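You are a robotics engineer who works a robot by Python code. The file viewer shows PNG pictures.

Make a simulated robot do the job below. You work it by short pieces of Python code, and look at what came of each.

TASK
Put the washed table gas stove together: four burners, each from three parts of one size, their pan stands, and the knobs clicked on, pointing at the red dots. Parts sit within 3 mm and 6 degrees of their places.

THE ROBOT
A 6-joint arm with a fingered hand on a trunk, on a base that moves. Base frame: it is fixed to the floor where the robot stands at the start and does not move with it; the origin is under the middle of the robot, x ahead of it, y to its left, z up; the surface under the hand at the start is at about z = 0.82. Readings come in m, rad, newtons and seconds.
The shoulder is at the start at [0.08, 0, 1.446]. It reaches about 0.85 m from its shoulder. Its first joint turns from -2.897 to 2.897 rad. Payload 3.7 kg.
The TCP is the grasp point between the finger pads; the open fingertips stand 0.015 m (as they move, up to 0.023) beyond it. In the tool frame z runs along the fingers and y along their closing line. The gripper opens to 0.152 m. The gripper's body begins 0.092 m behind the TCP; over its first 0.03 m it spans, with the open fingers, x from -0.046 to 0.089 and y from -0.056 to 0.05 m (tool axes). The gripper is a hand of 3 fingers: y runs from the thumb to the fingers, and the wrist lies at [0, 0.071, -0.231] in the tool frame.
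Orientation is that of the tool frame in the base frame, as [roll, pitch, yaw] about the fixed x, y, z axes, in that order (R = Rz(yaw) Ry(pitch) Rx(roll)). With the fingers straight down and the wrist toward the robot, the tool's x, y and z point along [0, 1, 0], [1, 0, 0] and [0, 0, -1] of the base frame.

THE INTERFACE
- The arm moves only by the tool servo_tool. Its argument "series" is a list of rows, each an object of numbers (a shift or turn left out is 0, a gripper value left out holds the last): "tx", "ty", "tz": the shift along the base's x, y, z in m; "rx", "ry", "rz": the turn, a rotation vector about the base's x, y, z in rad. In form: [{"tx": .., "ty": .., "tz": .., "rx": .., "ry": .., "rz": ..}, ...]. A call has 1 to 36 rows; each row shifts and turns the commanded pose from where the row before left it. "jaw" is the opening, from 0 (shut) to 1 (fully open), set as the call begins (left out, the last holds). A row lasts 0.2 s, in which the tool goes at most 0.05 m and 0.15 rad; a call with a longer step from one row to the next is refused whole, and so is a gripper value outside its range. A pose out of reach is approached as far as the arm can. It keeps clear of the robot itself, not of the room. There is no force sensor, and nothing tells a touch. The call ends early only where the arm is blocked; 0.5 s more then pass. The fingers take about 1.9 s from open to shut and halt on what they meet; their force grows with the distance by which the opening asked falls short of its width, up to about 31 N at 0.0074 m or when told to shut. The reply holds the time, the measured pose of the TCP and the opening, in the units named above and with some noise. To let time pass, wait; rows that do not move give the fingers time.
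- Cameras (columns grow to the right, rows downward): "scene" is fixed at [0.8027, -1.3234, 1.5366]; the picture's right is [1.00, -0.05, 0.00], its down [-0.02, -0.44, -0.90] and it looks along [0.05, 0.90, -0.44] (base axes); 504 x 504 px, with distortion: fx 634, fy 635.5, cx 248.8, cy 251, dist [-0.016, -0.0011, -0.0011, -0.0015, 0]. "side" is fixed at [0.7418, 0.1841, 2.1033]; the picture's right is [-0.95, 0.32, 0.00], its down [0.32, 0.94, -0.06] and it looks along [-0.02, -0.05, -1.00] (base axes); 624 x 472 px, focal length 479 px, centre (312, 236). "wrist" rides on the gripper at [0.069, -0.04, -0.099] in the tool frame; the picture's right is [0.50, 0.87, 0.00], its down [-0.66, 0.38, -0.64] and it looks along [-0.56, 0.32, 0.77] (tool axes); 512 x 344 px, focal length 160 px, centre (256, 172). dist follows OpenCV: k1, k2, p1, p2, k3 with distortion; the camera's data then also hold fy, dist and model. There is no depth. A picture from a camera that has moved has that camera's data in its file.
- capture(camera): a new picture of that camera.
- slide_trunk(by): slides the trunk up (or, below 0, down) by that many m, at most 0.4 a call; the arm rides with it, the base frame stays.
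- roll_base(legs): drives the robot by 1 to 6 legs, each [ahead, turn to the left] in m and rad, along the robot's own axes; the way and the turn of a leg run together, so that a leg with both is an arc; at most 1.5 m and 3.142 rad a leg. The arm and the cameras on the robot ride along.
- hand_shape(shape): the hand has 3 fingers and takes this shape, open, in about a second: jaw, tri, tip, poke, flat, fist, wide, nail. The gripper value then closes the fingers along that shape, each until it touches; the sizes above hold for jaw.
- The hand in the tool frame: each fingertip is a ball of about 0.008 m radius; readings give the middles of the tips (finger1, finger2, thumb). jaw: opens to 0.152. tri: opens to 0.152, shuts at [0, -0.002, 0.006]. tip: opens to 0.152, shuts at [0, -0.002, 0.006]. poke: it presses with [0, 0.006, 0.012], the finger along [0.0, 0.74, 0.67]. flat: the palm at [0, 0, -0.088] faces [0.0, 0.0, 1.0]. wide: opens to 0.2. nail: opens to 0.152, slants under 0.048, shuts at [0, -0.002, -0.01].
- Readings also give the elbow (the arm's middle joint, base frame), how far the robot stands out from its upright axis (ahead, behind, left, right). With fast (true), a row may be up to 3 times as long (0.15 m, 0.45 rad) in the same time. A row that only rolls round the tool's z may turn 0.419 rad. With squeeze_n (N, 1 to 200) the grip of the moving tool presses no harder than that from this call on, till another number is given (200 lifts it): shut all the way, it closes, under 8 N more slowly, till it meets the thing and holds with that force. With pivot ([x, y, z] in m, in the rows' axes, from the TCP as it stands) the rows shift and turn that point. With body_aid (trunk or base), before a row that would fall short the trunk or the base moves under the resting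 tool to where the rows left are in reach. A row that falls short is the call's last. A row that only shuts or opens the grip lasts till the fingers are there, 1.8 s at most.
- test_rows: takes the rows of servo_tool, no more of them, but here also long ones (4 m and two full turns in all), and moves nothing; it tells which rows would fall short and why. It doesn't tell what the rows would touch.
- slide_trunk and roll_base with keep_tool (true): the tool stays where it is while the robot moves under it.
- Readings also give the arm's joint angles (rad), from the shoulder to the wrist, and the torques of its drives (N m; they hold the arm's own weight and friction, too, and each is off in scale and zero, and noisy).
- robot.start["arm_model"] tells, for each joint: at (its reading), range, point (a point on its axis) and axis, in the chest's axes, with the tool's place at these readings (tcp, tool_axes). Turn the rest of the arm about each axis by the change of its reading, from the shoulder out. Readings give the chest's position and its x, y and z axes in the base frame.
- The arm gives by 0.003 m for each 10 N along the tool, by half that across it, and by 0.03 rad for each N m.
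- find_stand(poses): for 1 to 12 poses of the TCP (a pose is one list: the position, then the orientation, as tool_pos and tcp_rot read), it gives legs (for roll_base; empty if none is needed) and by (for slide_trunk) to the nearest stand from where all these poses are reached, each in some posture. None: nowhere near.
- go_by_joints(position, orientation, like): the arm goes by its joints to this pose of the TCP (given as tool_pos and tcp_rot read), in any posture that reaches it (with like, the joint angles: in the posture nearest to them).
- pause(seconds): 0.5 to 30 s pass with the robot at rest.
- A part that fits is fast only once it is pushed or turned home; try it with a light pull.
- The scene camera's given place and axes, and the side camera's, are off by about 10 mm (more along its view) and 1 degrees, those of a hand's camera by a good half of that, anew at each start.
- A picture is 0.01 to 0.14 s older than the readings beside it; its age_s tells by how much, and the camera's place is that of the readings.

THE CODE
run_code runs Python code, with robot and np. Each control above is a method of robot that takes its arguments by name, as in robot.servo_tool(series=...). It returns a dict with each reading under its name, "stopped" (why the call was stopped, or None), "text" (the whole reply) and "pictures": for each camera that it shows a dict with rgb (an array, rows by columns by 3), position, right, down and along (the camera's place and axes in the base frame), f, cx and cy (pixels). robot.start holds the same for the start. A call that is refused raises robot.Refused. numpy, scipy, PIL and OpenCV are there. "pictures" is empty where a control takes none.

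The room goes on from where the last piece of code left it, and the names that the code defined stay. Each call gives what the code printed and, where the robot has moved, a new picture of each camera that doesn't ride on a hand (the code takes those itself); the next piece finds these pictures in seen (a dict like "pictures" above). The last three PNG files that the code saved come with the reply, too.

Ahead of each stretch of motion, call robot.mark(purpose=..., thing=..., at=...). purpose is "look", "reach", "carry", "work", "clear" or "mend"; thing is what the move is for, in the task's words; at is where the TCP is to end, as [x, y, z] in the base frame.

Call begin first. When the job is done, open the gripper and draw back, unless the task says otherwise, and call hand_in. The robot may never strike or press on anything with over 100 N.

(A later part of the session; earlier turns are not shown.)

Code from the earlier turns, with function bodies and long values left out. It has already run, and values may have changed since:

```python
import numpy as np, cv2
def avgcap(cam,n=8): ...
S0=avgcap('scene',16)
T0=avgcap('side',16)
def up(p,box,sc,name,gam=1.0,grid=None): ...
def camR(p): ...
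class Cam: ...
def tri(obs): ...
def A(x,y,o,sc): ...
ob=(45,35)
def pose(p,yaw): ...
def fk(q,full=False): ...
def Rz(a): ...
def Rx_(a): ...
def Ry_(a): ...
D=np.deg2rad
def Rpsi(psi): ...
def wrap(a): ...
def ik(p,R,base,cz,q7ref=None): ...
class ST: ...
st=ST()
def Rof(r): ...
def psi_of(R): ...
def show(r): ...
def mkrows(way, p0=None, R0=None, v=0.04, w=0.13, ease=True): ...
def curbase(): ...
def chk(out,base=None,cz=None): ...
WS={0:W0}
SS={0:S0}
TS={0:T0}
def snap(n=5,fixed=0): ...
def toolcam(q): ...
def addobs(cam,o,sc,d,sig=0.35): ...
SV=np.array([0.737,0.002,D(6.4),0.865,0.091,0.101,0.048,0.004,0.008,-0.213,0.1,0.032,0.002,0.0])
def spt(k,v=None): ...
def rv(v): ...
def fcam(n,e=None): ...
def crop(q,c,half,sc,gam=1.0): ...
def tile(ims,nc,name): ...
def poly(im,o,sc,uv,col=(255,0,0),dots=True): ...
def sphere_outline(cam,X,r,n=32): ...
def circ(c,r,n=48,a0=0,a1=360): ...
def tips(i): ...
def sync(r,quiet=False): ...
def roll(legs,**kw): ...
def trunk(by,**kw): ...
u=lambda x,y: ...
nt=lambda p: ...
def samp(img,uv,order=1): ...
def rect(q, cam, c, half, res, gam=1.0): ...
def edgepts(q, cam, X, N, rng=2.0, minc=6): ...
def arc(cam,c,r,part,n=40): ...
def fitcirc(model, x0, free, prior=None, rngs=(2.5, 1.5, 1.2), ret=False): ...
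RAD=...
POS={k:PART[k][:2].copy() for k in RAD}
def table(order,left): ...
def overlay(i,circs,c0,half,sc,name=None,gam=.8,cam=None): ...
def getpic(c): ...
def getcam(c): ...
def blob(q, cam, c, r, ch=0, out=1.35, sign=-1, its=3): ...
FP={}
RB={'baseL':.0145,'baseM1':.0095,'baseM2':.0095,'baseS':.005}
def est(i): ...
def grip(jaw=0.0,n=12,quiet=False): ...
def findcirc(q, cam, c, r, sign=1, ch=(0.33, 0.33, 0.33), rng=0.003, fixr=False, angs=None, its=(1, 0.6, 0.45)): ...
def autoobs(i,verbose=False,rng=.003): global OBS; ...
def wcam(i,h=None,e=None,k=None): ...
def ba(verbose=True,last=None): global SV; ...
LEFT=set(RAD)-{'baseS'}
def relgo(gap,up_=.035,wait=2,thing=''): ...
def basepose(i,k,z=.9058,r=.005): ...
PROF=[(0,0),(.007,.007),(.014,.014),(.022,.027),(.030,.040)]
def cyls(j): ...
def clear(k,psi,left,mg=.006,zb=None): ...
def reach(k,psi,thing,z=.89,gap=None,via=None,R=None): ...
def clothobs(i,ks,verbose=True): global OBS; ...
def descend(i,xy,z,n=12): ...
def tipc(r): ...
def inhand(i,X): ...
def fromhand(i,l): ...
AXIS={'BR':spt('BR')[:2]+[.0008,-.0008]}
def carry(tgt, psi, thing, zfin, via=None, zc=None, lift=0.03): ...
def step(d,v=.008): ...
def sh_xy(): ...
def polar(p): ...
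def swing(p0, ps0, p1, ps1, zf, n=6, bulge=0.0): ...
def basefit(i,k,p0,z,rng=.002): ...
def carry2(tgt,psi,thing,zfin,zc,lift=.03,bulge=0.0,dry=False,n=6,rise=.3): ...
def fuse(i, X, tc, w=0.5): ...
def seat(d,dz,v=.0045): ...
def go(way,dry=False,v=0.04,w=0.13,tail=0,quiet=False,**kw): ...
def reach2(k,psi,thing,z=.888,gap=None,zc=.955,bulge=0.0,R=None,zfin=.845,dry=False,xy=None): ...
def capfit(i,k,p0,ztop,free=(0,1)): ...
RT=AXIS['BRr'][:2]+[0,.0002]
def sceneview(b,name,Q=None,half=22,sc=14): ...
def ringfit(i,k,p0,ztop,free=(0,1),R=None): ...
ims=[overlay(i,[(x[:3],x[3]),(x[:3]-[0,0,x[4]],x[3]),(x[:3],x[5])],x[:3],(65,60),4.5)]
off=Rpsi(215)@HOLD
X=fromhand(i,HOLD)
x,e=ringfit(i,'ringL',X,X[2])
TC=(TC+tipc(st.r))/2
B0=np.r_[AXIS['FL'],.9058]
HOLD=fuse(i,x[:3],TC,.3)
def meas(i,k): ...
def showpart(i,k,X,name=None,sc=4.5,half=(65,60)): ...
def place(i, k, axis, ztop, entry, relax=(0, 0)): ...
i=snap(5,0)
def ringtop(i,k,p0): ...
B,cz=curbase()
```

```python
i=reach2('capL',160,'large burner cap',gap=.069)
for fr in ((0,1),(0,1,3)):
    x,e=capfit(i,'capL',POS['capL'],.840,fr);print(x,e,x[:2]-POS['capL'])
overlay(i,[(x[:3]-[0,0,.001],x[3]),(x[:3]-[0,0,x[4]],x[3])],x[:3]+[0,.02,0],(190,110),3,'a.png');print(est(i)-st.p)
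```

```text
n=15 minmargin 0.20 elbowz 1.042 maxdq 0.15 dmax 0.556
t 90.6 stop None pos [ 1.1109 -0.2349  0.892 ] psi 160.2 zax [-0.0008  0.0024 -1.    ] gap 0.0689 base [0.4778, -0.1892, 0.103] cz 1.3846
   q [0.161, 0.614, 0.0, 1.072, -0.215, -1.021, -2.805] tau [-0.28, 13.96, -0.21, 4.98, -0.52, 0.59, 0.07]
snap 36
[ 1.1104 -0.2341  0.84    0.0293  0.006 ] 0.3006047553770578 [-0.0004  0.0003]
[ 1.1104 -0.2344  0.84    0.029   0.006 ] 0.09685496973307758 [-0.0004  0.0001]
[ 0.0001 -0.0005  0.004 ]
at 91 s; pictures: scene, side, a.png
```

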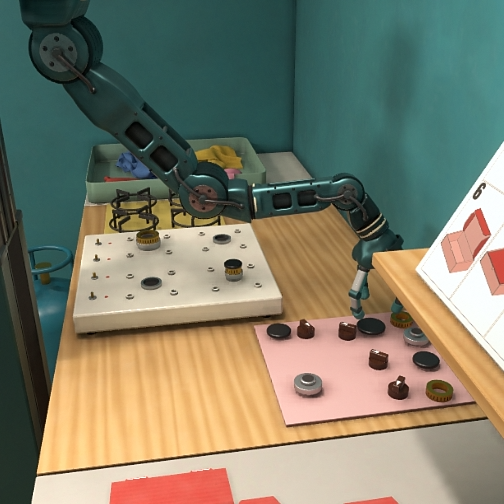

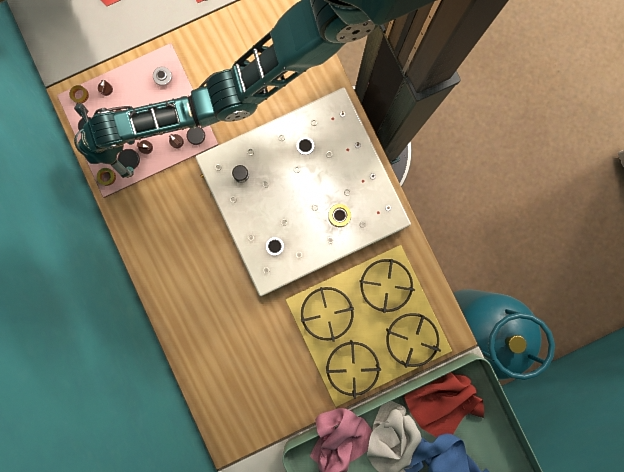

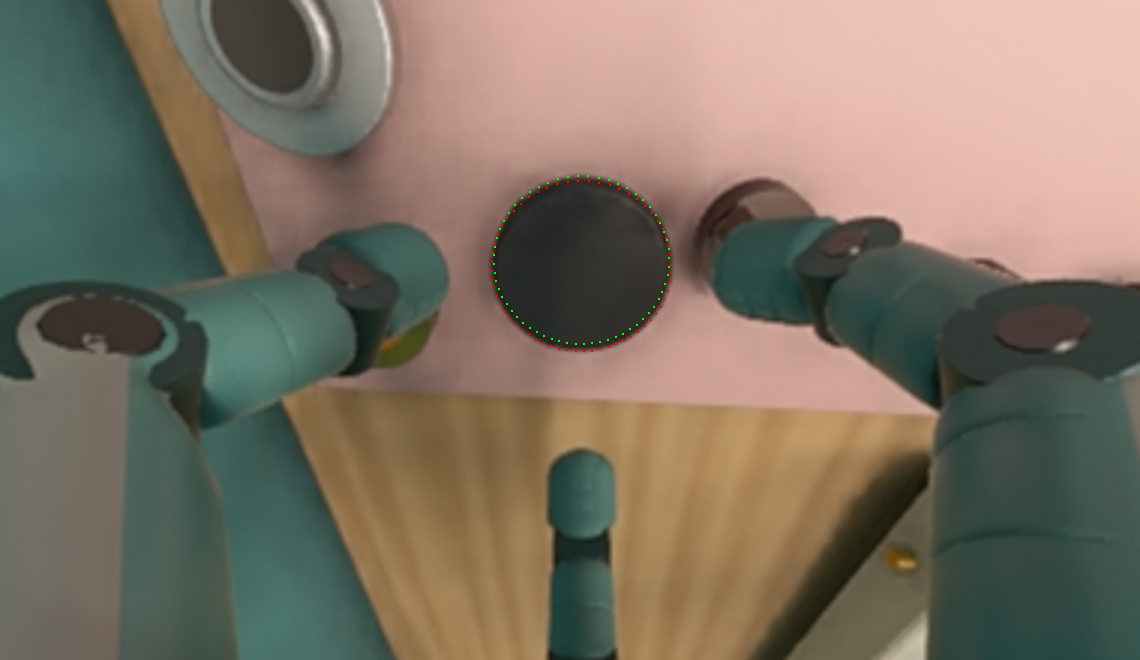

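```python
RAD['capL']=.0291
def descend(i,xy,z,n=12):
    e=est(i)-st.p;p1=np.r_[st.p[:2]+xy-est(i)[:2]+.5*e[:2],z]
    go([(p1+[0,0,.02],None),(p1,None)],v=[.02,.012]);grip(0,n,True);return snap(5,0)
i=descend(i,x[:2],.8436,10)
x,e=capfit(i,'capL',est(i),.840);TC=tipc(st.r);print(x,e,inhand(i,x[:3]),TC,est(i)-st.p);HOLD=fuse(i,x[:3],TC);print(HOLD)
showpart(i,'capL',x[:3],'b.png')
assert abs(TC[2]-(RAD['capL']+.006))<.002
LEFT.discard('capL');off=Rpsi(215)@HOLD
i=carry2(np.r_[AXIS['FLr']-off[:2],.936],215,'large burner cap',.922,.96,lift=.03)
X=meas(i,'capL');TC=tipc(st.r);print(fromhand(i,HOLD),X,TC,inhand(i,X));showpart(i,'capL',X,'a.png');
```

```text
t 92.0 stop None pos [ 1.1091 -0.2336  0.8464] psi 160.2 zax [-0.0008  0.0024 -1.    ] gap 0.0702 base [0.4778, -0.1892, 0.103] cz 1.3846
   q [0.157, 0.627, 0.0, 0.878, -0.248, -0.845, -2.749] tau [0.45, 13.6, -0.03, 4.95, -0.33, 0.63, 0.03]
tips [[0.0304, 0.0181, 0.0048], [-0.0292, 0.017, 0.0063], [0.0002, -0.0356, 0.0055]] gap 0.0537
snap 37
[ 1.1091 -0.2339  0.84    0.0291  0.006 ] 0.19629215900203348 [0.0004 0.0004 0.0066] [ 0.0009 -0.0007  0.0349] [-0.0008  0.0004  0.003 ]
[0.0008 0.0001 0.0059]
n=18 minmargin 0.21 elbowz 1.041 maxdq 0.17 dmax 0.578
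t 97.5 stop None pos [0.6328 0.0938 0.9379] psi -144.9 zax [-0.001  -0.0031 -1.    ] gap 0.0 base [0.4778, -0.1892, 0.103] cz 1.3844
   q [-1.395, -0.089, 0.0, 2.293, -0.525, -1.698, -2.464] tau [0.4, 4.49, -0.16, 4.22, -0.55, 0.38, -0.01]
snap 38
['FL_bl', 'FL_br', 'FL_fr', 'FR_fl', 'dot1']
pose corr [ 0.2635 -0.2909  0.3709  0.4374 -0.2939 -1.2966] est-cmd [ 0.0003 -0.0007  0.0023]
[0.6334 0.0928 0.9324] [0.6356 0.0923 0.9324] [-0.0003  0.0009  0.0071] [ 0.0025 -0.0013  0.0059]
at 97 s; pictures: scene, side, b.png, a.png
```

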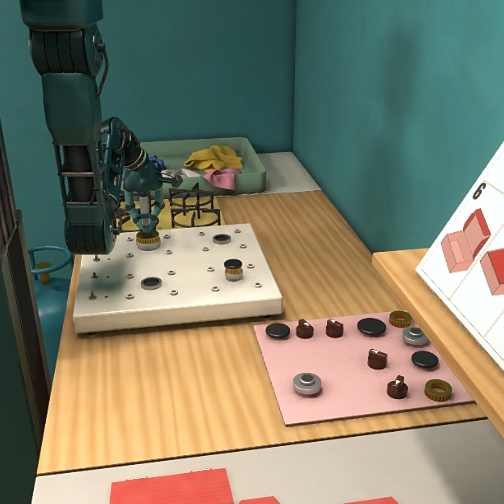

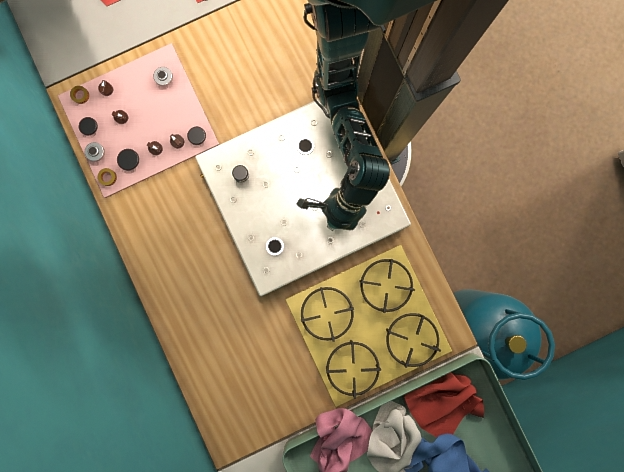

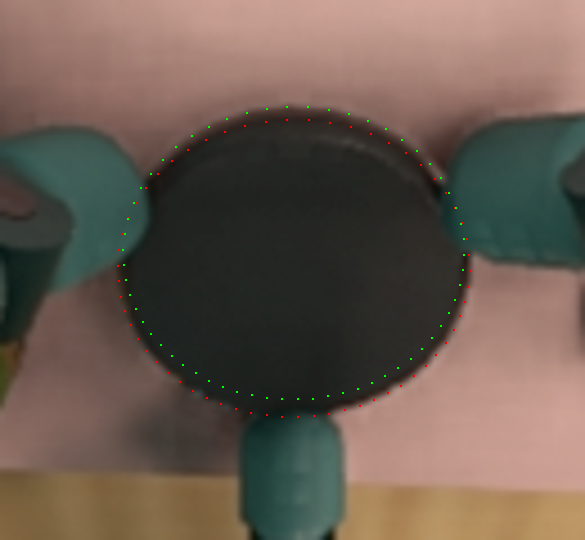

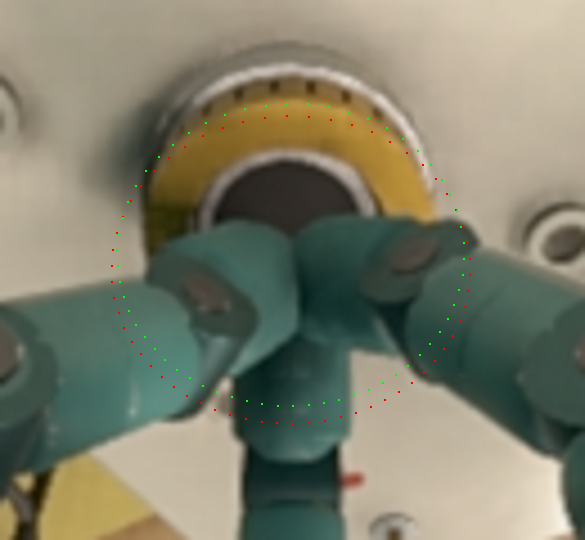

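```python
LEFT.add('capL')
Sn=avgcap('scene',6);Tn=avgcap('side',6);cS,cT=fcam('S'),fcam('T')
ims=[]
for Q in (S0,SS[7],Sn): ims.append(crop(Q,(345,335),(100,35),6,.8)[0])
tile(ims,1,'a.png')
c0=np.array([1.04,-.26,.845]);ims=[rect(T0,cT,c0,.12,.0006)]+[rect(WS[j],wcam(j),c0,.12,.0006) for j in (4,5,6,17,23,36,37)]+[rect(Tn,cT,c0,.12,.0006)]
for im in ims:
    for k in ('knobC','knobD','capL'):
        P=circ(np.r_[POS[k],0],RAD[k]);poly(im,np.zeros(2),1,np.stack([(P[:,0]-c0[0]+.12)/.0006,(c0[1]+.12-P[:,1])/.0006],1),(0,255,0))
tile(ims,3,'b.png')
```

```text
at 97 s; pictures: a.png, b.png
```

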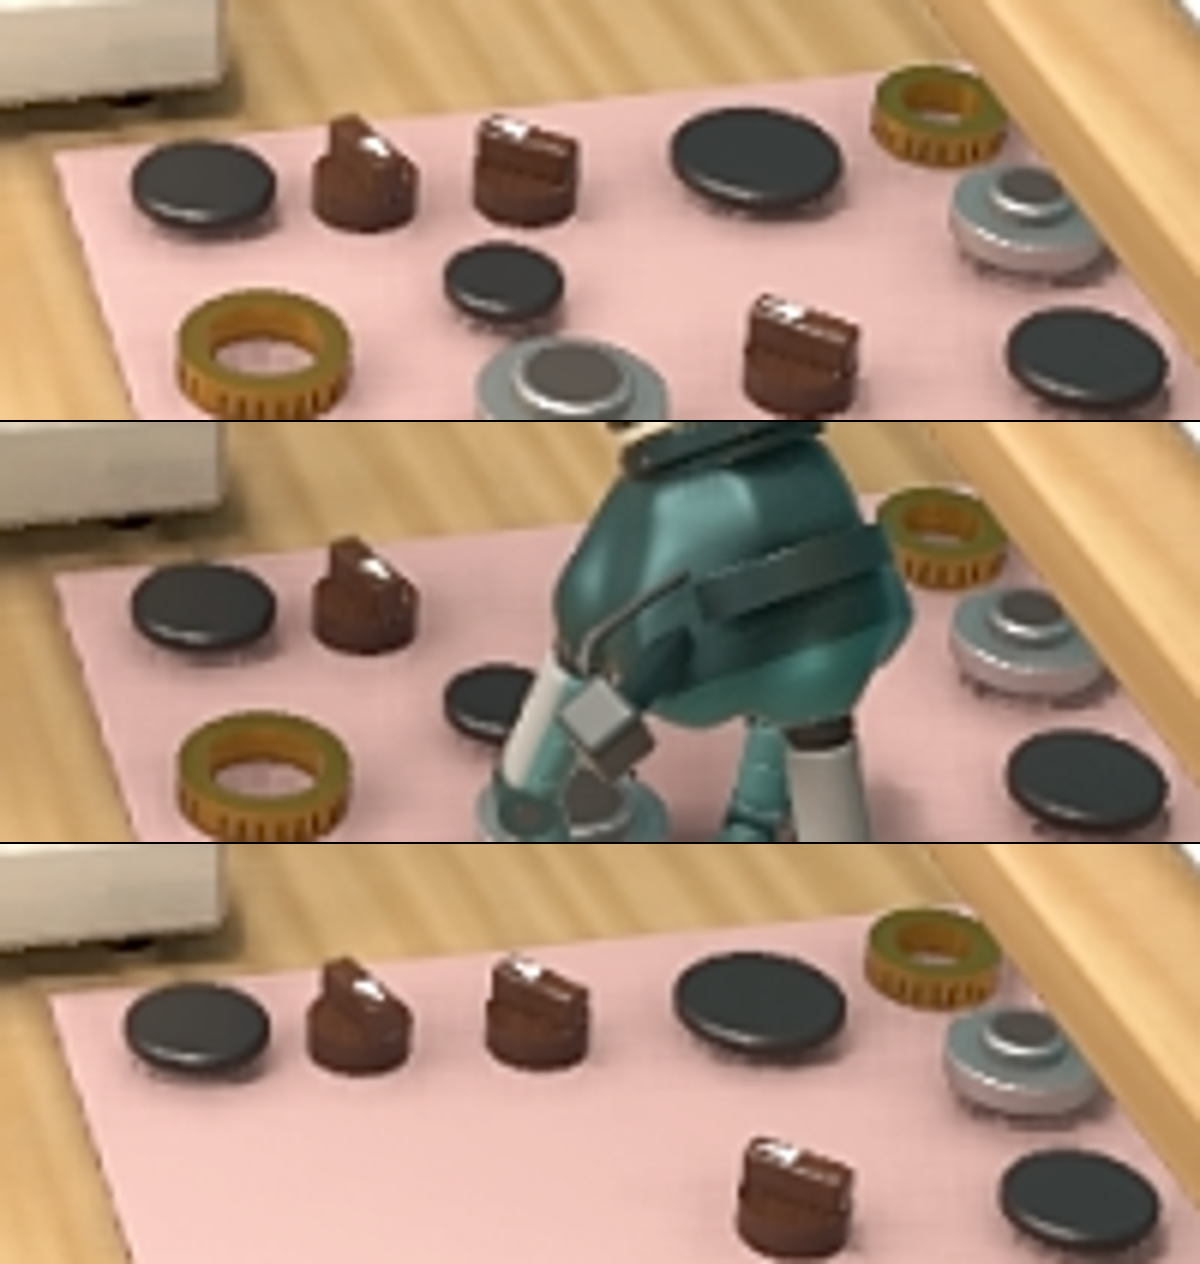

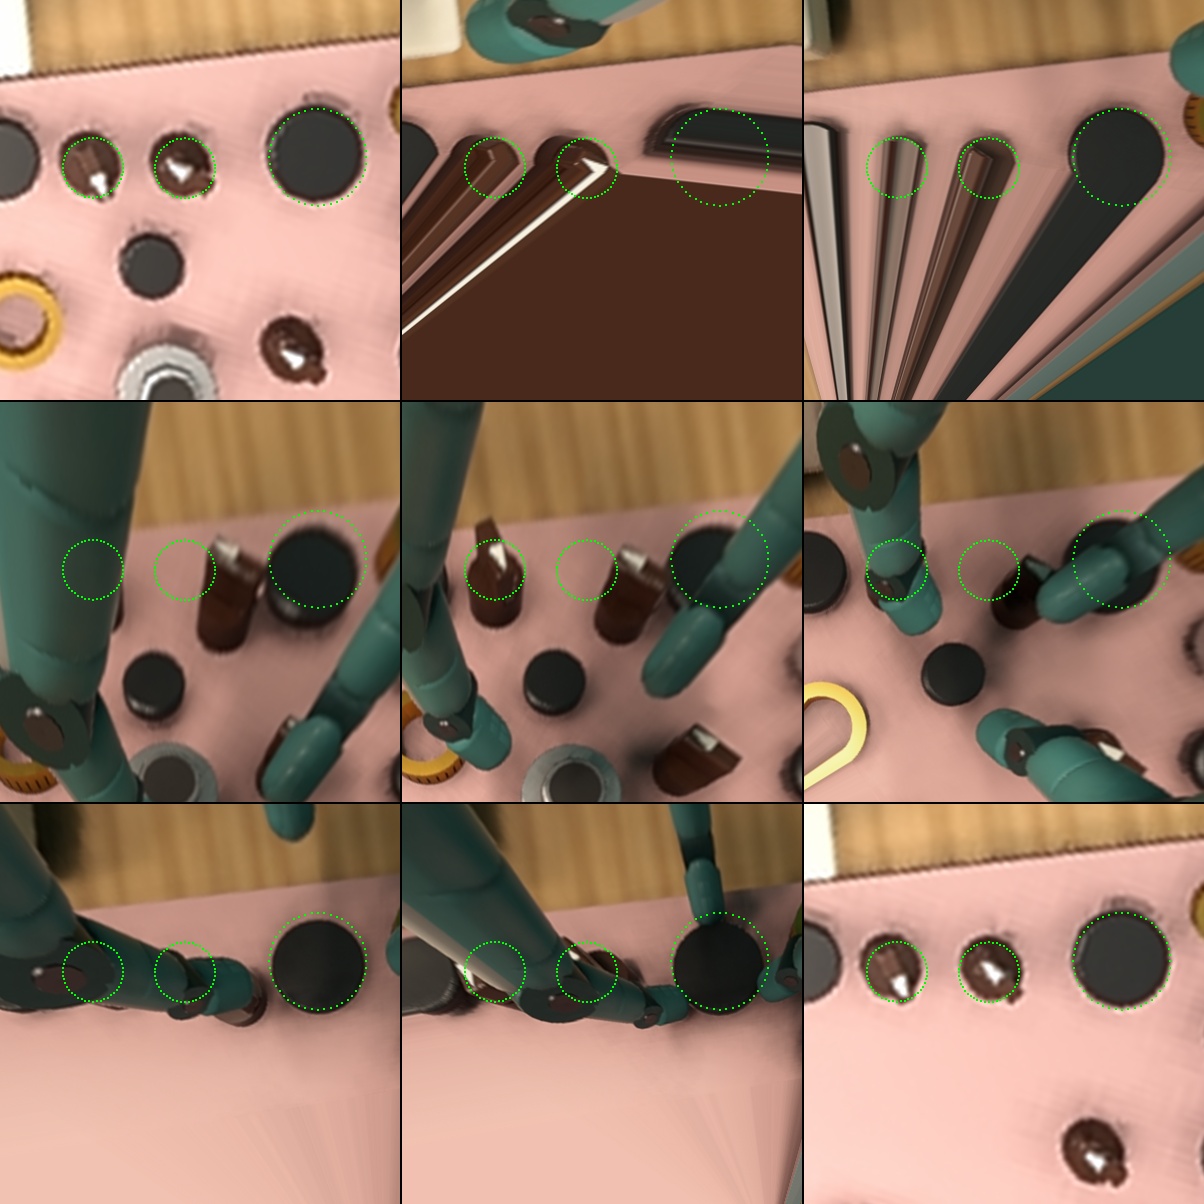

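```python
def remeasure(name='a.png',n=4,ks=None):
    global Sn,Tn
    Sn=avgcap('scene',n);Tn=avgcap('side',n);cS,cT=fcam('S'),fcam('T');out={}
    for k in sorted(LEFT if ks is None else ks):
        R=RAD[k];p=POS[k]
        if k[:4]=='base':
            f=findcirc(dict(f32=np.minimum(Tn['f32'],170)),cT,np.r_[p,FP['baseL'][2]],RB[k],1,rng=.005);x=f[0][:2];e=1-f[2]
        else:
            zt,zb={'ring':(.8415,.828),'knob':(None,.8275)}.get(k[:4],(.839,.8345))
            def m(x): return ([(Tn,cT,[x[0],x[1],zt],R,'far'),(Sn,cS,[x[0],x[1],zt],R,'far')] if zt else [])+[(Tn,cT,[x[0],x[1],zb],R,'near'),(Sn,cS,[x[0],x[1],zb],R,'near')]
            x,e=fitcirc(m,p,(0,1),rngs=(3,2,1.2))
        print(k,x,'moved mm',np.round((x-p)*1000,1),round(e,2));out[k]=x
    im,o=crop(Tn,(135,120),(90,80),5,.8)
    for k,x in out.items(): poly(im,o,5,cT.proj(circ(np.r_[x,.835],RAD[k])),(0,255,0))
    if name: im.save(name)
    return out
POS['knobD']=POS['knobD']+[.003,0]
POS.update(remeasure())
B,cz=curbase()
for psi in list(range(148,168,3)):
    o=ik([*POS['capL'],.845],Rpsi(psi),B,cz);print(psi,round(clear('capL',psi,LEFT,.005)*1000),o and (round(o['d'],3),round(o['mar'],2)))
```

```text
baseM1 [ 0.9536 -0.4182] moved mm [-1.8  0.8] 0.0
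baseM2 [ 1.1881 -0.282 ] moved mm [-2.6  1.7] 0.0
capL [ 1.1125 -0.2346] moved mm [ 1.7 -0.1] 0.25
capM1 [ 1.1864 -0.3549] moved mm [-1.1  2.2] 0.31
capM2 [ 0.9193 -0.2369] moved mm [-2.   0.4] 0.25
knobA [ 1.1123 -0.4358] moved mm [-0.9  4. ] 0.25
knobB [ 1.0974 -0.3511] moved mm [-1.   1.9] 0.61
knobC [ 0.9746 -0.2395] moved mm [-1.2  1. ] 0.59
knobD [ 1.0357 -0.2405] moved mm [1.7 0.5] 0.6
ringM1 [ 1.1831 -0.4447] moved mm [-1.4  2.8] 0.4
ringM2 [ 1.1801 -0.2082] moved mm [-1.6  2.2] 0.3
148 -1 (np.float64(0.584), np.float64(0.56))
151 -1 (np.float64(0.582), np.float64(0.49))
154 0 (np.float64(0.581), np.float64(0.41))
157 1 (np.float64(0.58), np.float64(0.33))
160 2 (np.float64(0.579), np.float64(0.26))
163 3 (np.float64(0.578), np.float64(0.18))
166 5 (np.float64(0.578), np.float64(0.09))
at 97 s; pictures: a.png
```

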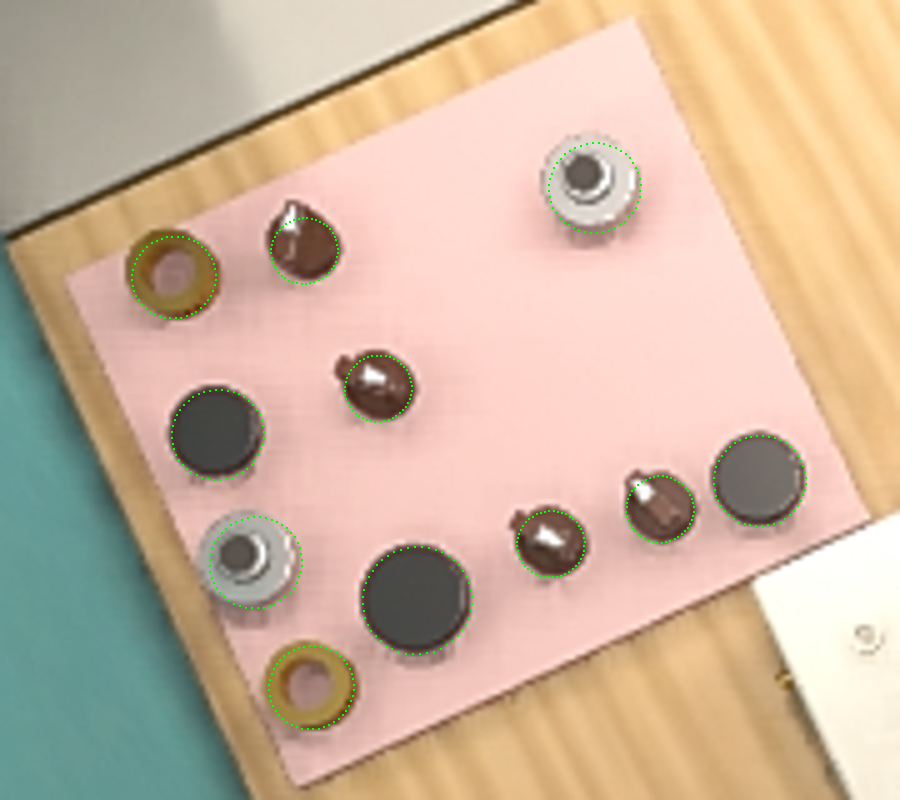

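```python
cS,cT=fcam('S'),fcam('T')
def white(q,c,X,rad=4):
    uv=c.proj(X);x0,y0=int(uv[0])-rad,int(uv[1])-rad;a=q['f32'][y0:y0+2*rad+1,x0:x0+2*rad+1,2];w=np.clip(a-150,0,None)
    yy,xx=np.mgrid[:a.shape[0],:a.shape[1]];return np.array([x0+.5+(w*xx).sum()/w.sum(),y0+.5+(w*yy).sum()/w.sum()])
print('C',tri([(cS,A(472,194,(260,305),10)),(cT,A(763,614,ob,6)),(wcam(17),A(897,588,wcam(17).proj(FP['baseL']).round()-[130,90],4))]))
print('B',tri([(cS,A(262,470,(350,305),10)),(cT,A(444,480,ob,6))]))
print('A',tri([(cS,A(484,778,(350,305),10)),(cT,A(344,291,ob,6))]))
for psi in (157,160,163,166):
    print(psi,{j:round(clear('capL',psi,{j},.005)*1000) for j in ('knobD','baseM2','ringM2')})
up(WS[7],(150,150,230,220),10,'a.png',.6);up(WS[18],(180,160,260,240),10,'b.png',.6)
```

```text
C (array([ 0.9779, -0.2478,  0.857 ]), [array([0.5, 0. ]), array([ 0.3, -0.1]), array([0.2, 0.2])])
B (array([ 1.093 , -0.3504,  0.8563]), [array([ 0.2, -0. ]), array([ 0.1, -0. ])])
A (array([ 1.1092, -0.4454,  0.8568]), [array([ 0.1, -0. ]), array([ 0., -0.])])
157 {'knobD': 14, 'baseM2': 1, 'ringM2': 18}
160 {'knobD': 17, 'baseM2': 2, 'ringM2': 15}
163 {'knobD': 20, 'baseM2': 3, 'ringM2': 13}
166 {'knobD': 23, 'baseM2': 5, 'ringM2': 10}
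at 97 s; pictures: a.png, b.png
```

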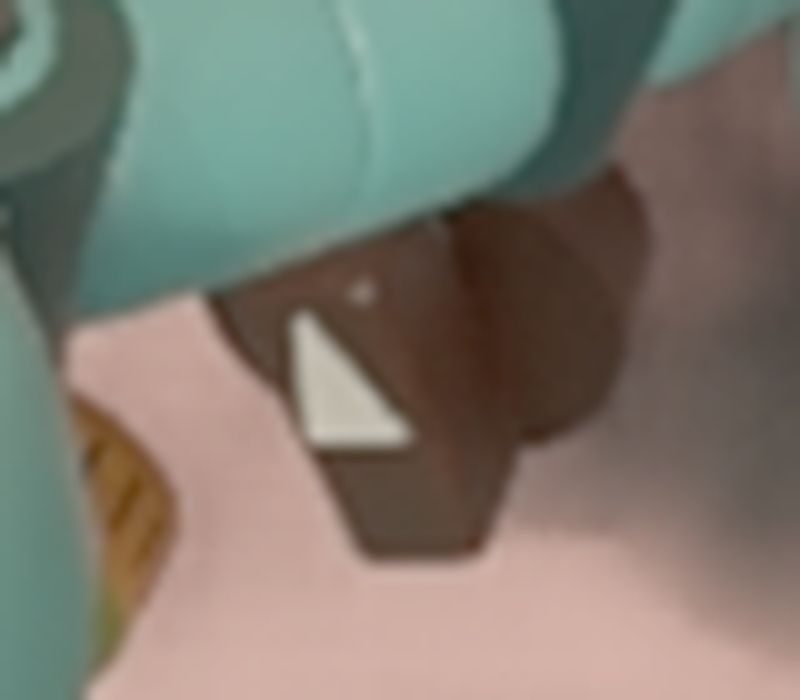

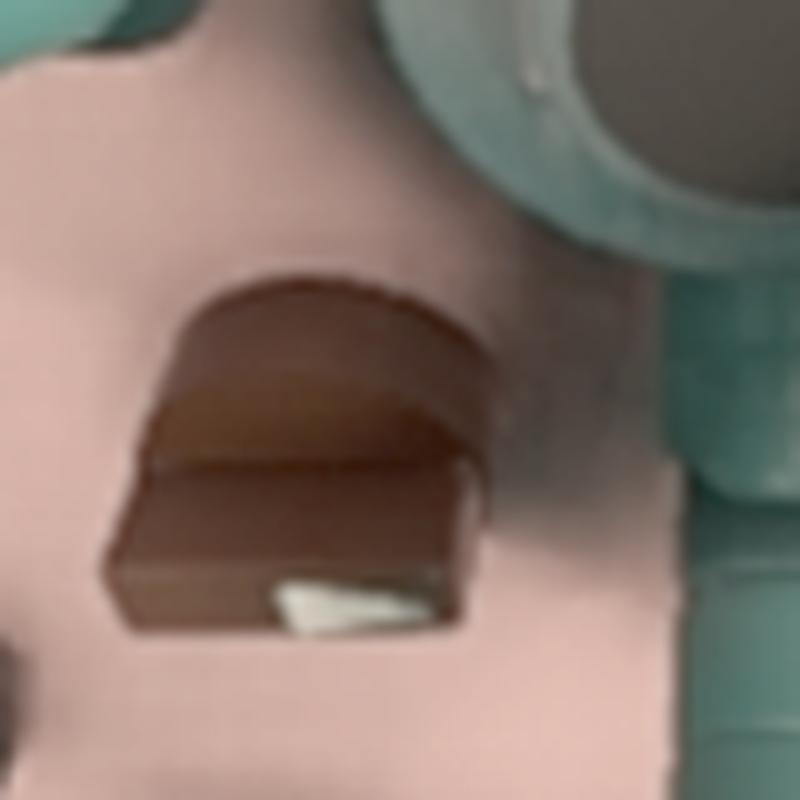

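```python
def reach2(k,psi,thing,z=.888,gap=None,zc=.955,bulge=0.0,R=None,zfin=.845,dry=False,xy=None,purpose='reach'):
    gap=2*RAD[k]+.012 if gap is None else gap
    p0=st.p;p1=np.r_[POS[k] if xy is None else xy,z];ps0=psi_of(st.R)%360
    way=swing(p0,ps0,p1,psi,lambda f:min(zc,p0[2]+.15*f,z+.2*(1-f)),6,bulge)
    if R is not None: way[-1]=(way[-1][0],R)
    s_=chk(mkrows(way,v=.048,w=.145)[1]);print(s_)
    if dry: return
    assert 'UNREACH' not in s_ and float(s_.split()[2])>0.02 and float(s_.split()[4])>1.0
    robot.mark(purpose=purpose,thing=thing,at=[float(p1[0]),float(p1[1]),zfin])
    go(way,v=.048,w=.145,jaw=(gap+.001)/.152)
    return snap(5,0)
i=reach2('capL',163,'large burner cap',gap=.068,purpose='mend')
x,e=capfit(i,'capL',POS['capL'],.840);print(x,e,x[:2]-POS['capL'],est(i)-st.p)
def footprint(i,k,xy,gap,z=.842,name='a.png'):
    # where the fingers will stand, drawn on the cloth, with the neighbours as I believe them
    cs_=[(np.r_[xy,.839],RAD[k])];ps=psi_of(st.R)
    c=wcam(i);im,o=crop(WS[i],c.proj(np.r_[xy,.84]),(190,105),3,.8)
    poly(im,o,3,c.proj(circ(np.r_[xy,.839],RAD[k])))
    for a in (180,60,-60):
        d=np.array([np.cos(D(ps+a)),np.sin(D(ps+a))])
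        for ro,h in PROF[:3]: poly(im,o,3,c.proj(circ(np.r_[xy+d*(gap/2+.008+ro),z-.006+h],.0105,24)),(0,128,255))
    for j in LEFT:
        if j!=k: poly(im,o,3,c.proj(circ(np.r_[POS[j],.841],RAD[j])),(0,255,0))
    im.save(name)
footprint(i,'capL',x[:2],.068)
```

```text
n=15 minmargin 0.13 elbowz 1.041 maxdq 0.15 dmax 0.556
t 101.0 stop None pos [ 1.1121 -0.2352  0.8887] psi 163.0 zax [-0.0025  0.0008 -1.    ] gap 0.0697 base [0.4778, -0.1892, 0.103] cz 1.3844
   q [0.164, 0.613, 0.0, 1.065, -0.175, -1.004, -2.866] tau [-0.01, 13.74, -0.43, 5.01, -0.46, 0.47, 0.05]
snap 39
[ 1.112  -0.2368  0.84    0.0291  0.006 ] 0.1931912922567404 [-0.0005 -0.0022] [-0.0004 -0.0006  0.0007]
at 101 s; pictures: scene, side, a.png
```

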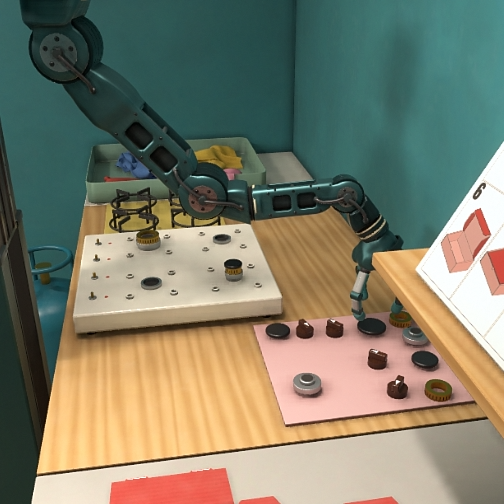

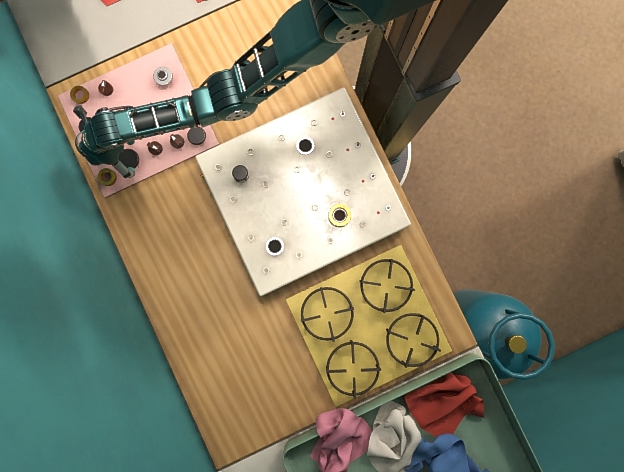

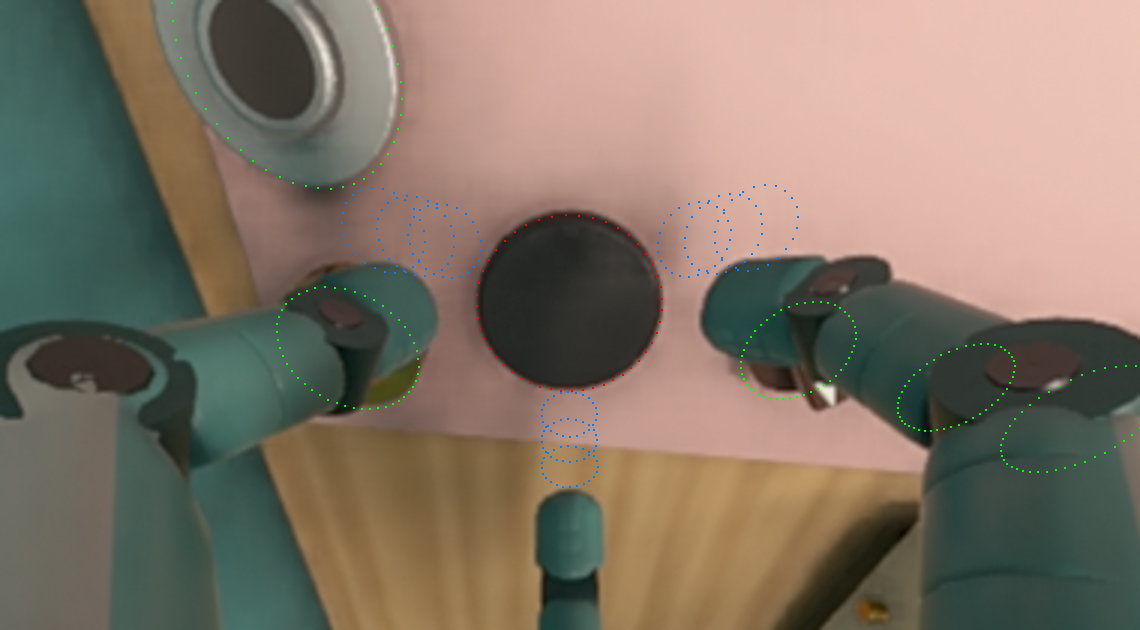

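```python
def pickup(i,k,xy,z,n,thing,dest,lift=.028):
    i=descend(i,xy,z,n);zt={'base':FP['baseL'][2]-.0005,'ring':.8412}.get(k[:4],.840)
    X={'base':lambda:basefit(i,k,est(i),zt)[0],'ring':lambda:ringfit(i,k,est(i),zt)[0][:3]}.get(k[:4],lambda:capfit(i,k,est(i),zt)[0][:3])()
    TC=tipc(st.r);H=fuse(i,X,TC);print('seen',inhand(i,X),'tips',TC,'hold',H,'est-cmd',est(i)-st.p);im=showpart(i,k,X,'b.png')
    assert abs(TC[2]-(RAD[k]+.006))<.002
    return i,H
i,HOLD=pickup(i,'capL',x[:2],.8420,10,'large burner cap',None)
robot.mark(purpose='carry',thing='large burner cap',at=[*map(float,AXIS['FLr']),0.922])
go([(st.p+[0,0,.008],None),(st.p+[0,0,.03],None)],v=[.008,.02]);i=snap(4,0);X=meas(i,'capL');print(inhand(i,X),tipc(st.r));showpart(i,'capL',X,'a.png');
```

```text
t 102.1 stop None pos [ 1.1116 -0.2358  0.844 ] psi 163.0 zax [-0.0012 -0.0017 -1.    ] gap 0.0697 base [0.4778, -0.1892, 0.103] cz 1.3844
   q [0.169, 0.634, 0.0, 0.853, -0.199, -0.815, -2.827] tau [0.32, 13.59, -0.3, 4.63, -0.54, 0.63, 0.04]
tips [[0.0304, 0.0184, 0.0058], [-0.0304, 0.0185, 0.0055], [-0.0005, -0.034, 0.0061]] gap 0.0545
snap 40
seen [-0.0009  0.0011  0.0036] tips [-0.     0.001  0.035] hold [-0.0006  0.0009  0.0031] est-cmd [-0.0007  0.0007  0.0016]
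t 104.8 stop None pos [ 1.1127 -0.2367  0.8731] psi 163.1 zax [-0.0011 -0.0017 -1.    ] gap 0.0545 base [0.4778, -0.1892, 0.103] cz 1.3844
   q [0.171, 0.616, 0.0, 1.002, -0.178, -0.941, -2.862] tau [0.22, 14.65, -0.08, 5.72, -0.49, 0.58, 0.03]
snap 41
[-0.0007  0.0008  0.0031] [-0.     0.001  0.035]
at 105 s; pictures: scene, side, b.png, a.png
```

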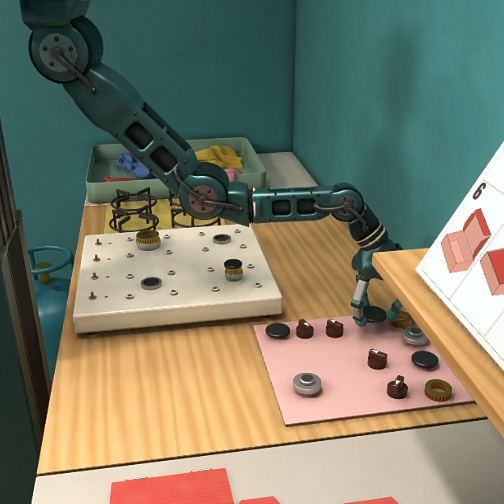

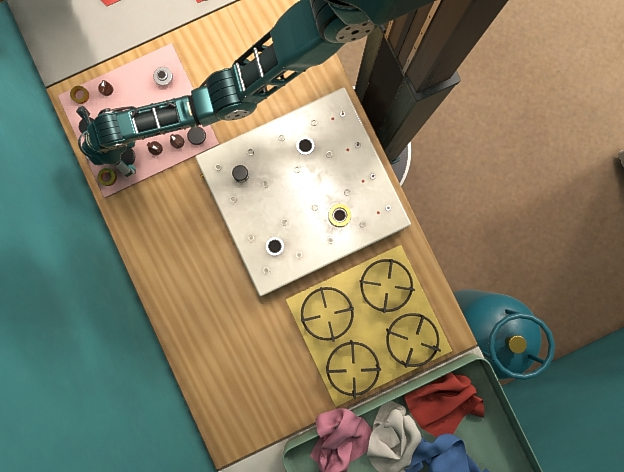

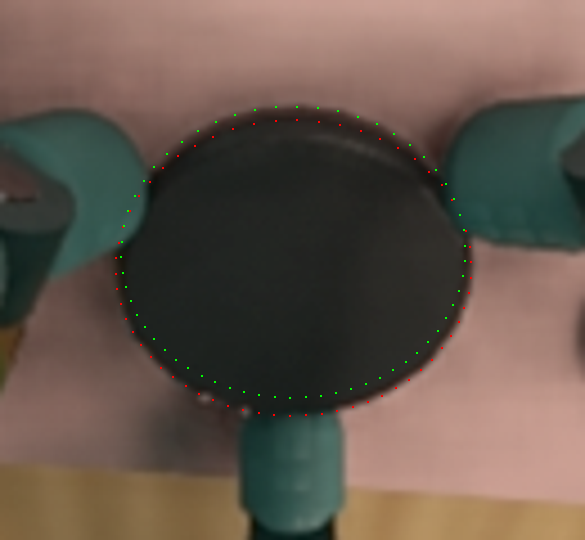

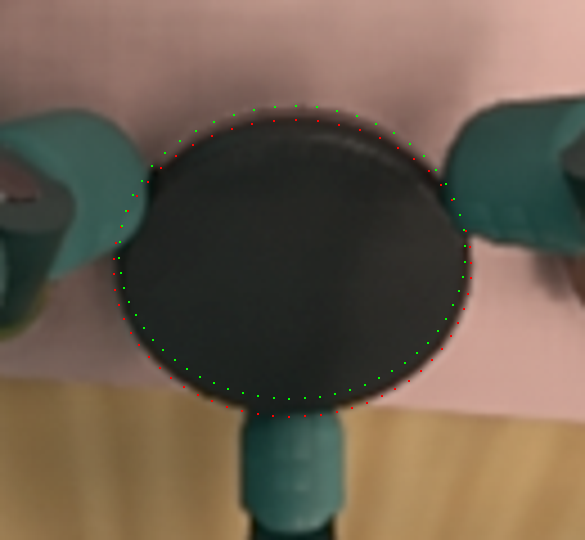

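```python
LEFT.discard('capL');off=Rpsi(215)@HOLD
i=carry2(np.r_[AXIS['FLr']-off[:2],.934],215,'large burner cap',.922,.96,lift=.012)
assert abs(tipc(st.r)[2]-.035)<.002
i,ok=place(i,'capL',AXIS['FLr'],.9180,.006,relax=(0,.0003))
```

```text
n=17 minmargin 0.13 elbowz 1.041 maxdq 0.18 dmax 0.564
t 108.7 stop None pos [0.6355 0.092  0.9331] psi -145.2 zax [-0.0026 -0.0043 -1.    ] gap 0.0549 base [0.4778, -0.1891, 0.103] cz 1.3844
   q [-1.388, -0.099, 0.0, 2.281, -0.522, -1.679, -2.456] tau [0.57, 4.7, -0.45, 4.41, -0.55, 0.58, 0.0]
snap 42
['FL_bl', 'FL_br', 'FR_fl', 'dot1', 'dot2']
pose corr [-0.9322  0.35   -0.3917  0.6061 -0.3313  0.7105] est-cmd [ 0.0004 -0.0011 -0.0013]
hover corr [-0.0008  0.0012] err [ 0.0004 -0.0014] above entry 0.005639207246688543
t 109.4 stop None pos [0.6331 0.0925 0.9302] psi -145.2 zax [-0.0026 -0.0043 -1.    ] gap 0.0549 base [0.4778, -0.1892, 0.103] cz 1.3844
   q [-1.391, -0.101, 0.0, 2.272, -0.522, -1.672, -2.445] tau [0.5, 4.49, -0.47, 4.74, -0.74, 0.58, -0.07]
snap 43
pose corr [ 0.2466 -0.0046 -0.097   0.3812 -0.3166  0.1866] est [0.6333 0.0925 0.9301]
near corr [0.0004 0.0011] above entry 0.0030338553812618903 err [-0.0003 -0.0013 -0.0013]
t 110.7 stop None pos [0.632  0.0946 0.9235] psi -145.2 zax [-0.0015 -0.0059 -1.    ] gap 0.0549 base [0.4778, -0.1892, 0.103] cz 1.3844
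   q [-1.395, -0.108, 0.0, 2.248, -0.524, -1.648, -2.429] tau [0.02, 5.12, -0.4, 4.62, -0.57, 0.6, 0.13]
snap 44
est [0.6328 0.0941 0.9229] est-cmd [-0.0011 -0.0004  0.0011] tips [-0.0002  0.0008  0.0348]
seated [0.6316 0.094  0.9198] corr [ 0.0015 -0.0006] px [0.2804 0.6882] dtau [-0.48  0.63  0.07 -0.12  0.17  0.02  0.2 ]
at 111 s; pictures: scene, side, a.png
```

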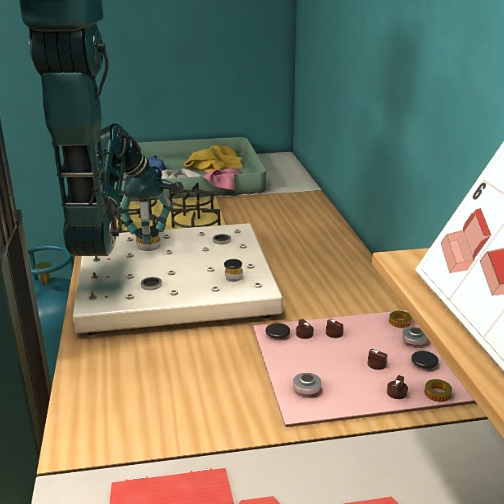

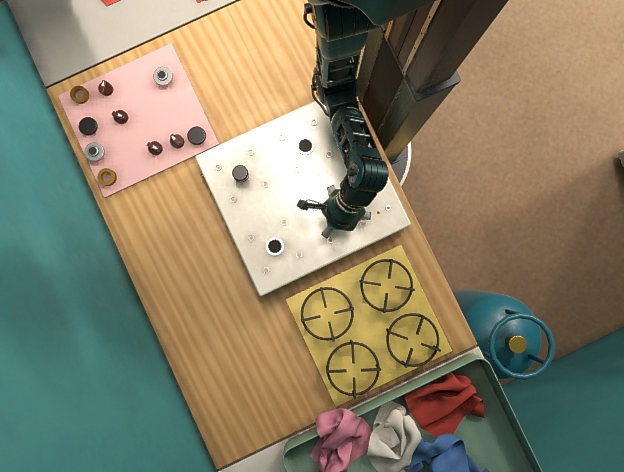

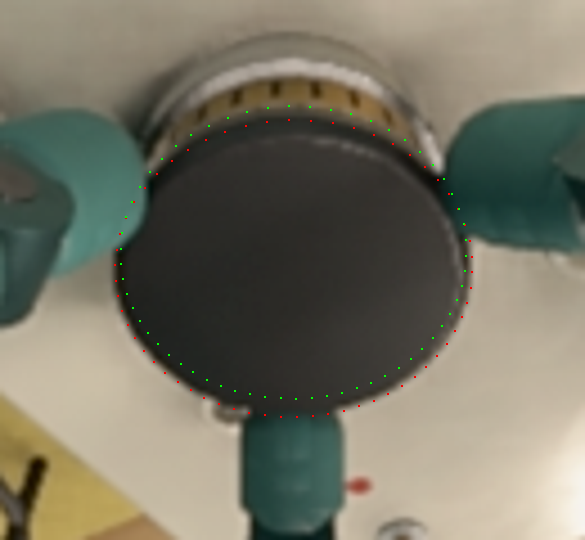

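```python
t0=np.array(st.r['joint torques'])
go([(st.p+[.0012,-.0004,-.0008],None),(st.p+[.0012,-.0004,-.0025],None)],v=.0015)
i=snap(6,0);autoobs(i);ba(False);X=meas(i,'capL');print(X,X-spt('FL'),np.array(st.r['joint torques'])-t0,est(i)-st.p)
relgo(.072,up_=.035,thing='large burner cap')
i=snap(5,0);autoobs(i);ba(False)
def captop(i,k,p0,z=.9185):
    c=wcam(i)
    m=lambda x:[(WS[i],c,[x[0],x[1],z-.0012],x[2],(75,285))]
    return fitcirc(m,[*p0[:2],RAD[k]],(0,1),rngs=(2,1.2))
x,e=captop(i,'capL',AXIS['FLr']);print('rel socket',x[:2]-spt('FL')[:2],e);print('small',captop(29,'capS',RT)[0][:2]-spt('BR')[:2])
showpart(i,'capL',np.r_[x[:2],.9185],'a.png',5,(50,50));
POS.update(remeasure('b.png'));table(['baseM2','ringM2','capM1','baseM1','ringM1','capM2'],LEFT)
```

```text
t 112.0 stop None pos [0.633  0.0953 0.9208] psi -145.2 zax [-0.0026 -0.0043 -1.    ] gap 0.0549 base [0.4778, -0.1892, 0.103] cz 1.3844
   q [-1.389, -0.11, 0.0, 2.241, -0.52, -1.635, -2.426] tau [0.67, 3.11, -0.16, 4.76, -0.67, 0.32, 0.01]
snap 45
[0.6324 0.0945 0.9174] [-0.0014  0.0011  0.0295] [ 0.65 -2.01  0.24  0.14 -0.1  -0.28 -0.12] [-0.0014  0.0004  0.0012]
t 114.2 stop None pos [0.6326 0.0937 0.9551] psi -145.2 zax [-0.001  -0.0031 -1.    ] gap 0.0747 base [0.4778, -0.1892, 0.103] cz 1.3844
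   q [-1.395, -0.058, 0.0, 2.34, -0.532, -1.768, -2.501] tau [0.44, 4.62, -0.34, 3.59, -0.66, 0.41, -0.06]
snap 46
rel socket [-0.0005  0.0009] 0.1285137446559242
small [-0.0006 -0.0016]
baseM1 [ 0.9535 -0.4182] moved mm [-0.1 -0. ] 0.0
baseM2 [ 1.188  -0.2821] moved mm [-0.1 -0.1] 0.0
capM1 [ 1.1863 -0.3549] moved mm [-0.1 -0. ] 0.34
capM2 [ 0.9192 -0.237 ] moved mm [-0.1 -0. ] 0.25
knobA [ 1.1123 -0.4358] moved mm [-0.1 -0. ] 0.25
knobB [ 1.0974 -0.3511] moved mm [-0.1 -0.1] 0.6
knobC [ 0.9745 -0.2396] moved mm [-0.1 -0. ] 0.59
knobD [ 1.0356 -0.2406] moved mm [-0. -0.] 0.6
ringM1 [ 1.183  -0.4448] moved mm [-0.1 -0.1] 0.42
ringM2 [ 1.18   -0.2082] moved mm [-0. -0.] 0.31
baseM2   60:-11/---- 70:-12/---- 80:-10/---- 90: -6/---- 100: -0/---- 110: +3/---- 120: +9/1.10 130: +7/1.18 140: +2/1.22 150: -1/1.24 160: -5/1.24
ringM2   60: -9/---- 70:-10/---- 80: -8/---- 90: -4/---- 100: +1/---- 110: +9/---- 120:+17/1.18 130:+20/1.22 140:+11/1.24 150: +3/1.28 160: -3/1.28
capM1    60: -1/---- 70: -2/---- 80: +0/---- 90: +4/---- 100: +8/---- 110: +3/---- 120: +1/---- 130: +5/1.12 140:+12/1.16 150:+12/1.20 160: +5/----
baseM1   60:+66/1.44 70:+69/1.46 80:+65/1.46 90:+65/1.46 100:+69/1.46 110:+75/1.46 120:+84/1.46 130:+88/1.46 140:+83/1.46 150:+75/---- 160:+69/----
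ringM1   60:+14/---- 70:+14/---- 80:+11/---- 90: +1/---- 100: -5/---- 110: -7/---- 120: -6/---- 130: -3/---- 140: +5/---- 150:+15/---- 160:+21/----
capM2    60:-10/1.46 70:-10/1.46 80: -7/1.46 90: +1/1.46 100: +9/1.46 110:+16/1.46 120:+19/1.46 130:+12/1.46 140: +5/1.46 150: -3/1.46 160:-10/1.46
at 114 s; pictures: scene, side, a.png, b.png
```

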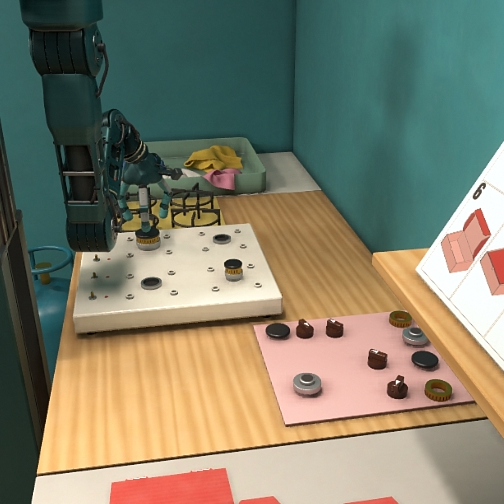

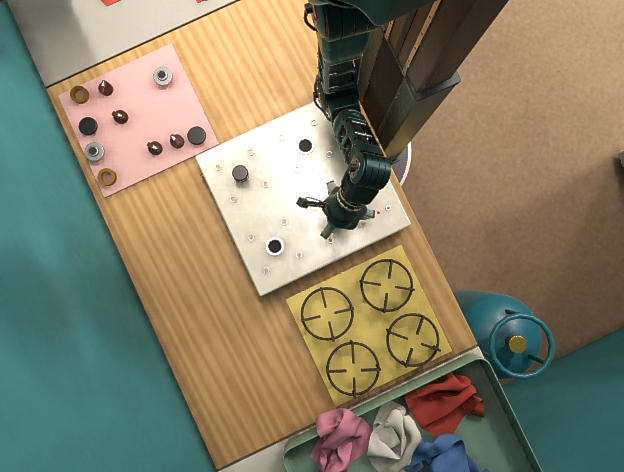

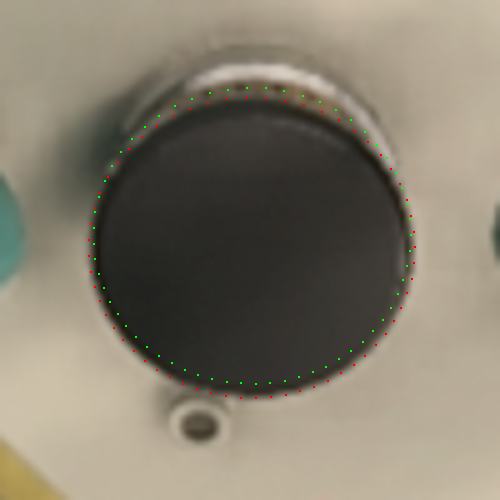

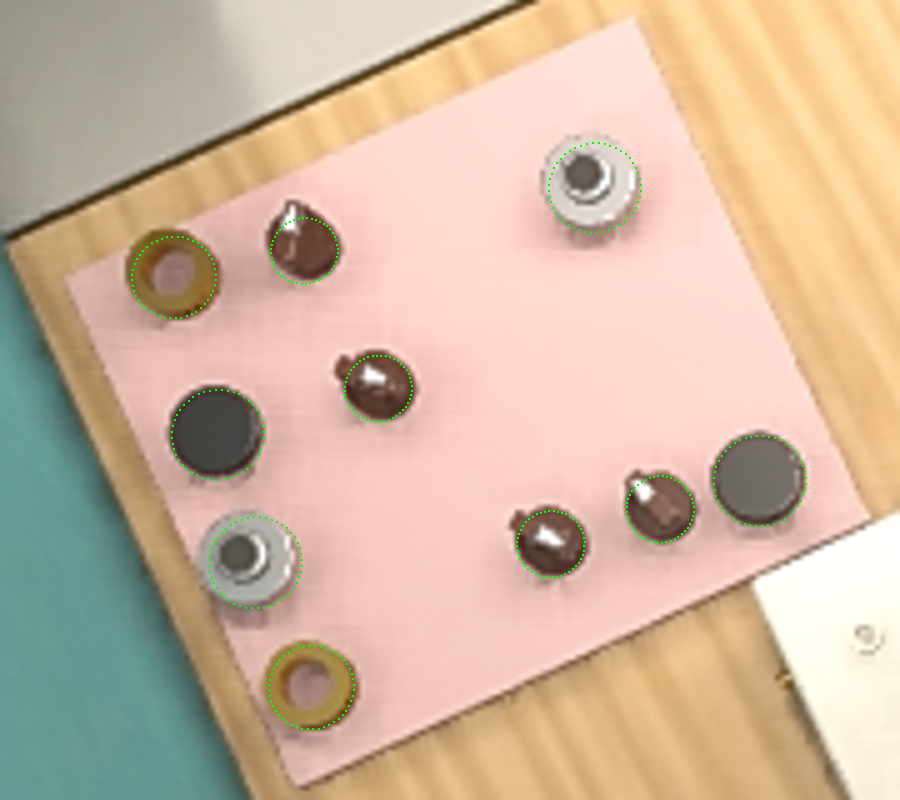

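```python
cS,cT=fcam('S'),fcam('T');TH=SV[2];nv=np.array([np.cos(TH),np.sin(TH),0]);tv=np.array([-np.sin(TH),np.cos(TH),0])
lw=np.mean([cT.onz(np.array(x,float),0)@tv for x in [(505,385),(623,328)]])
for uv in [(295.5,5),(293.5,140)]:
    d=cS.ray(np.array(uv));k=(lw-cS.pos@tv)/(d@tv);print('corner',nt(cS.pos+k*d))
print('table back edge',nt(wcam(39).onz(np.array([85/3+wcam(39).proj(np.r_[1.112,-.2368,.84])[0].round()-190,wcam(39).proj(np.r_[1.112,-.2368,.84])[1].round()-105]),.825)))
print({k:round(nt(np.r_[POS[k],0])[0],4) for k in LEFT})
im,o=crop(SS[7],(355,320),(70,90),6,.7)
for z in np.arange(0,.26,.02):
    for dn in (.05,.068): poly(im,o,6,cS.proj(est(7)+nv*dn+[0,0,z]),(255,0,0) if dn>.06 else (255,255,0))
im.save('a.png')
im,o=crop(TS[2],(375,160),(55,55),8,.6)
e2=est(2);R2=WS[2]['R']
for z in (-.11,):
    P=np.array([[-.046,-.05,z],[.046,-.05,z],[.046,.05,z],[-.046,.05,z],[-.046,-.05,z]]);poly(im,o,8,cT.proj(e2+P@R2.T),dots=False)
im.save('b.png')
```

```text
corner [1.2145 0.9328 1.3516]
corner [1.2184 0.9328 0.8626]
table back edge [ 1.2016 -0.4216  0.825 ]
{'ringM1': np.float64(1.1251), 'baseM1': np.float64(0.9001), 'ringM2': np.float64(1.1489), 'knobC': np.float64(0.9412), 'baseM2': np.float64(1.1485), 'capM1': np.float64(1.1386), 'knobA': np.float64(1.0558), 'knobD': np.float64(1.0018), 'capM2': np.float64(0.8866), 'knobB': np.float64(1.0506)}
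at 114 s; pictures: a.png, b.png
```

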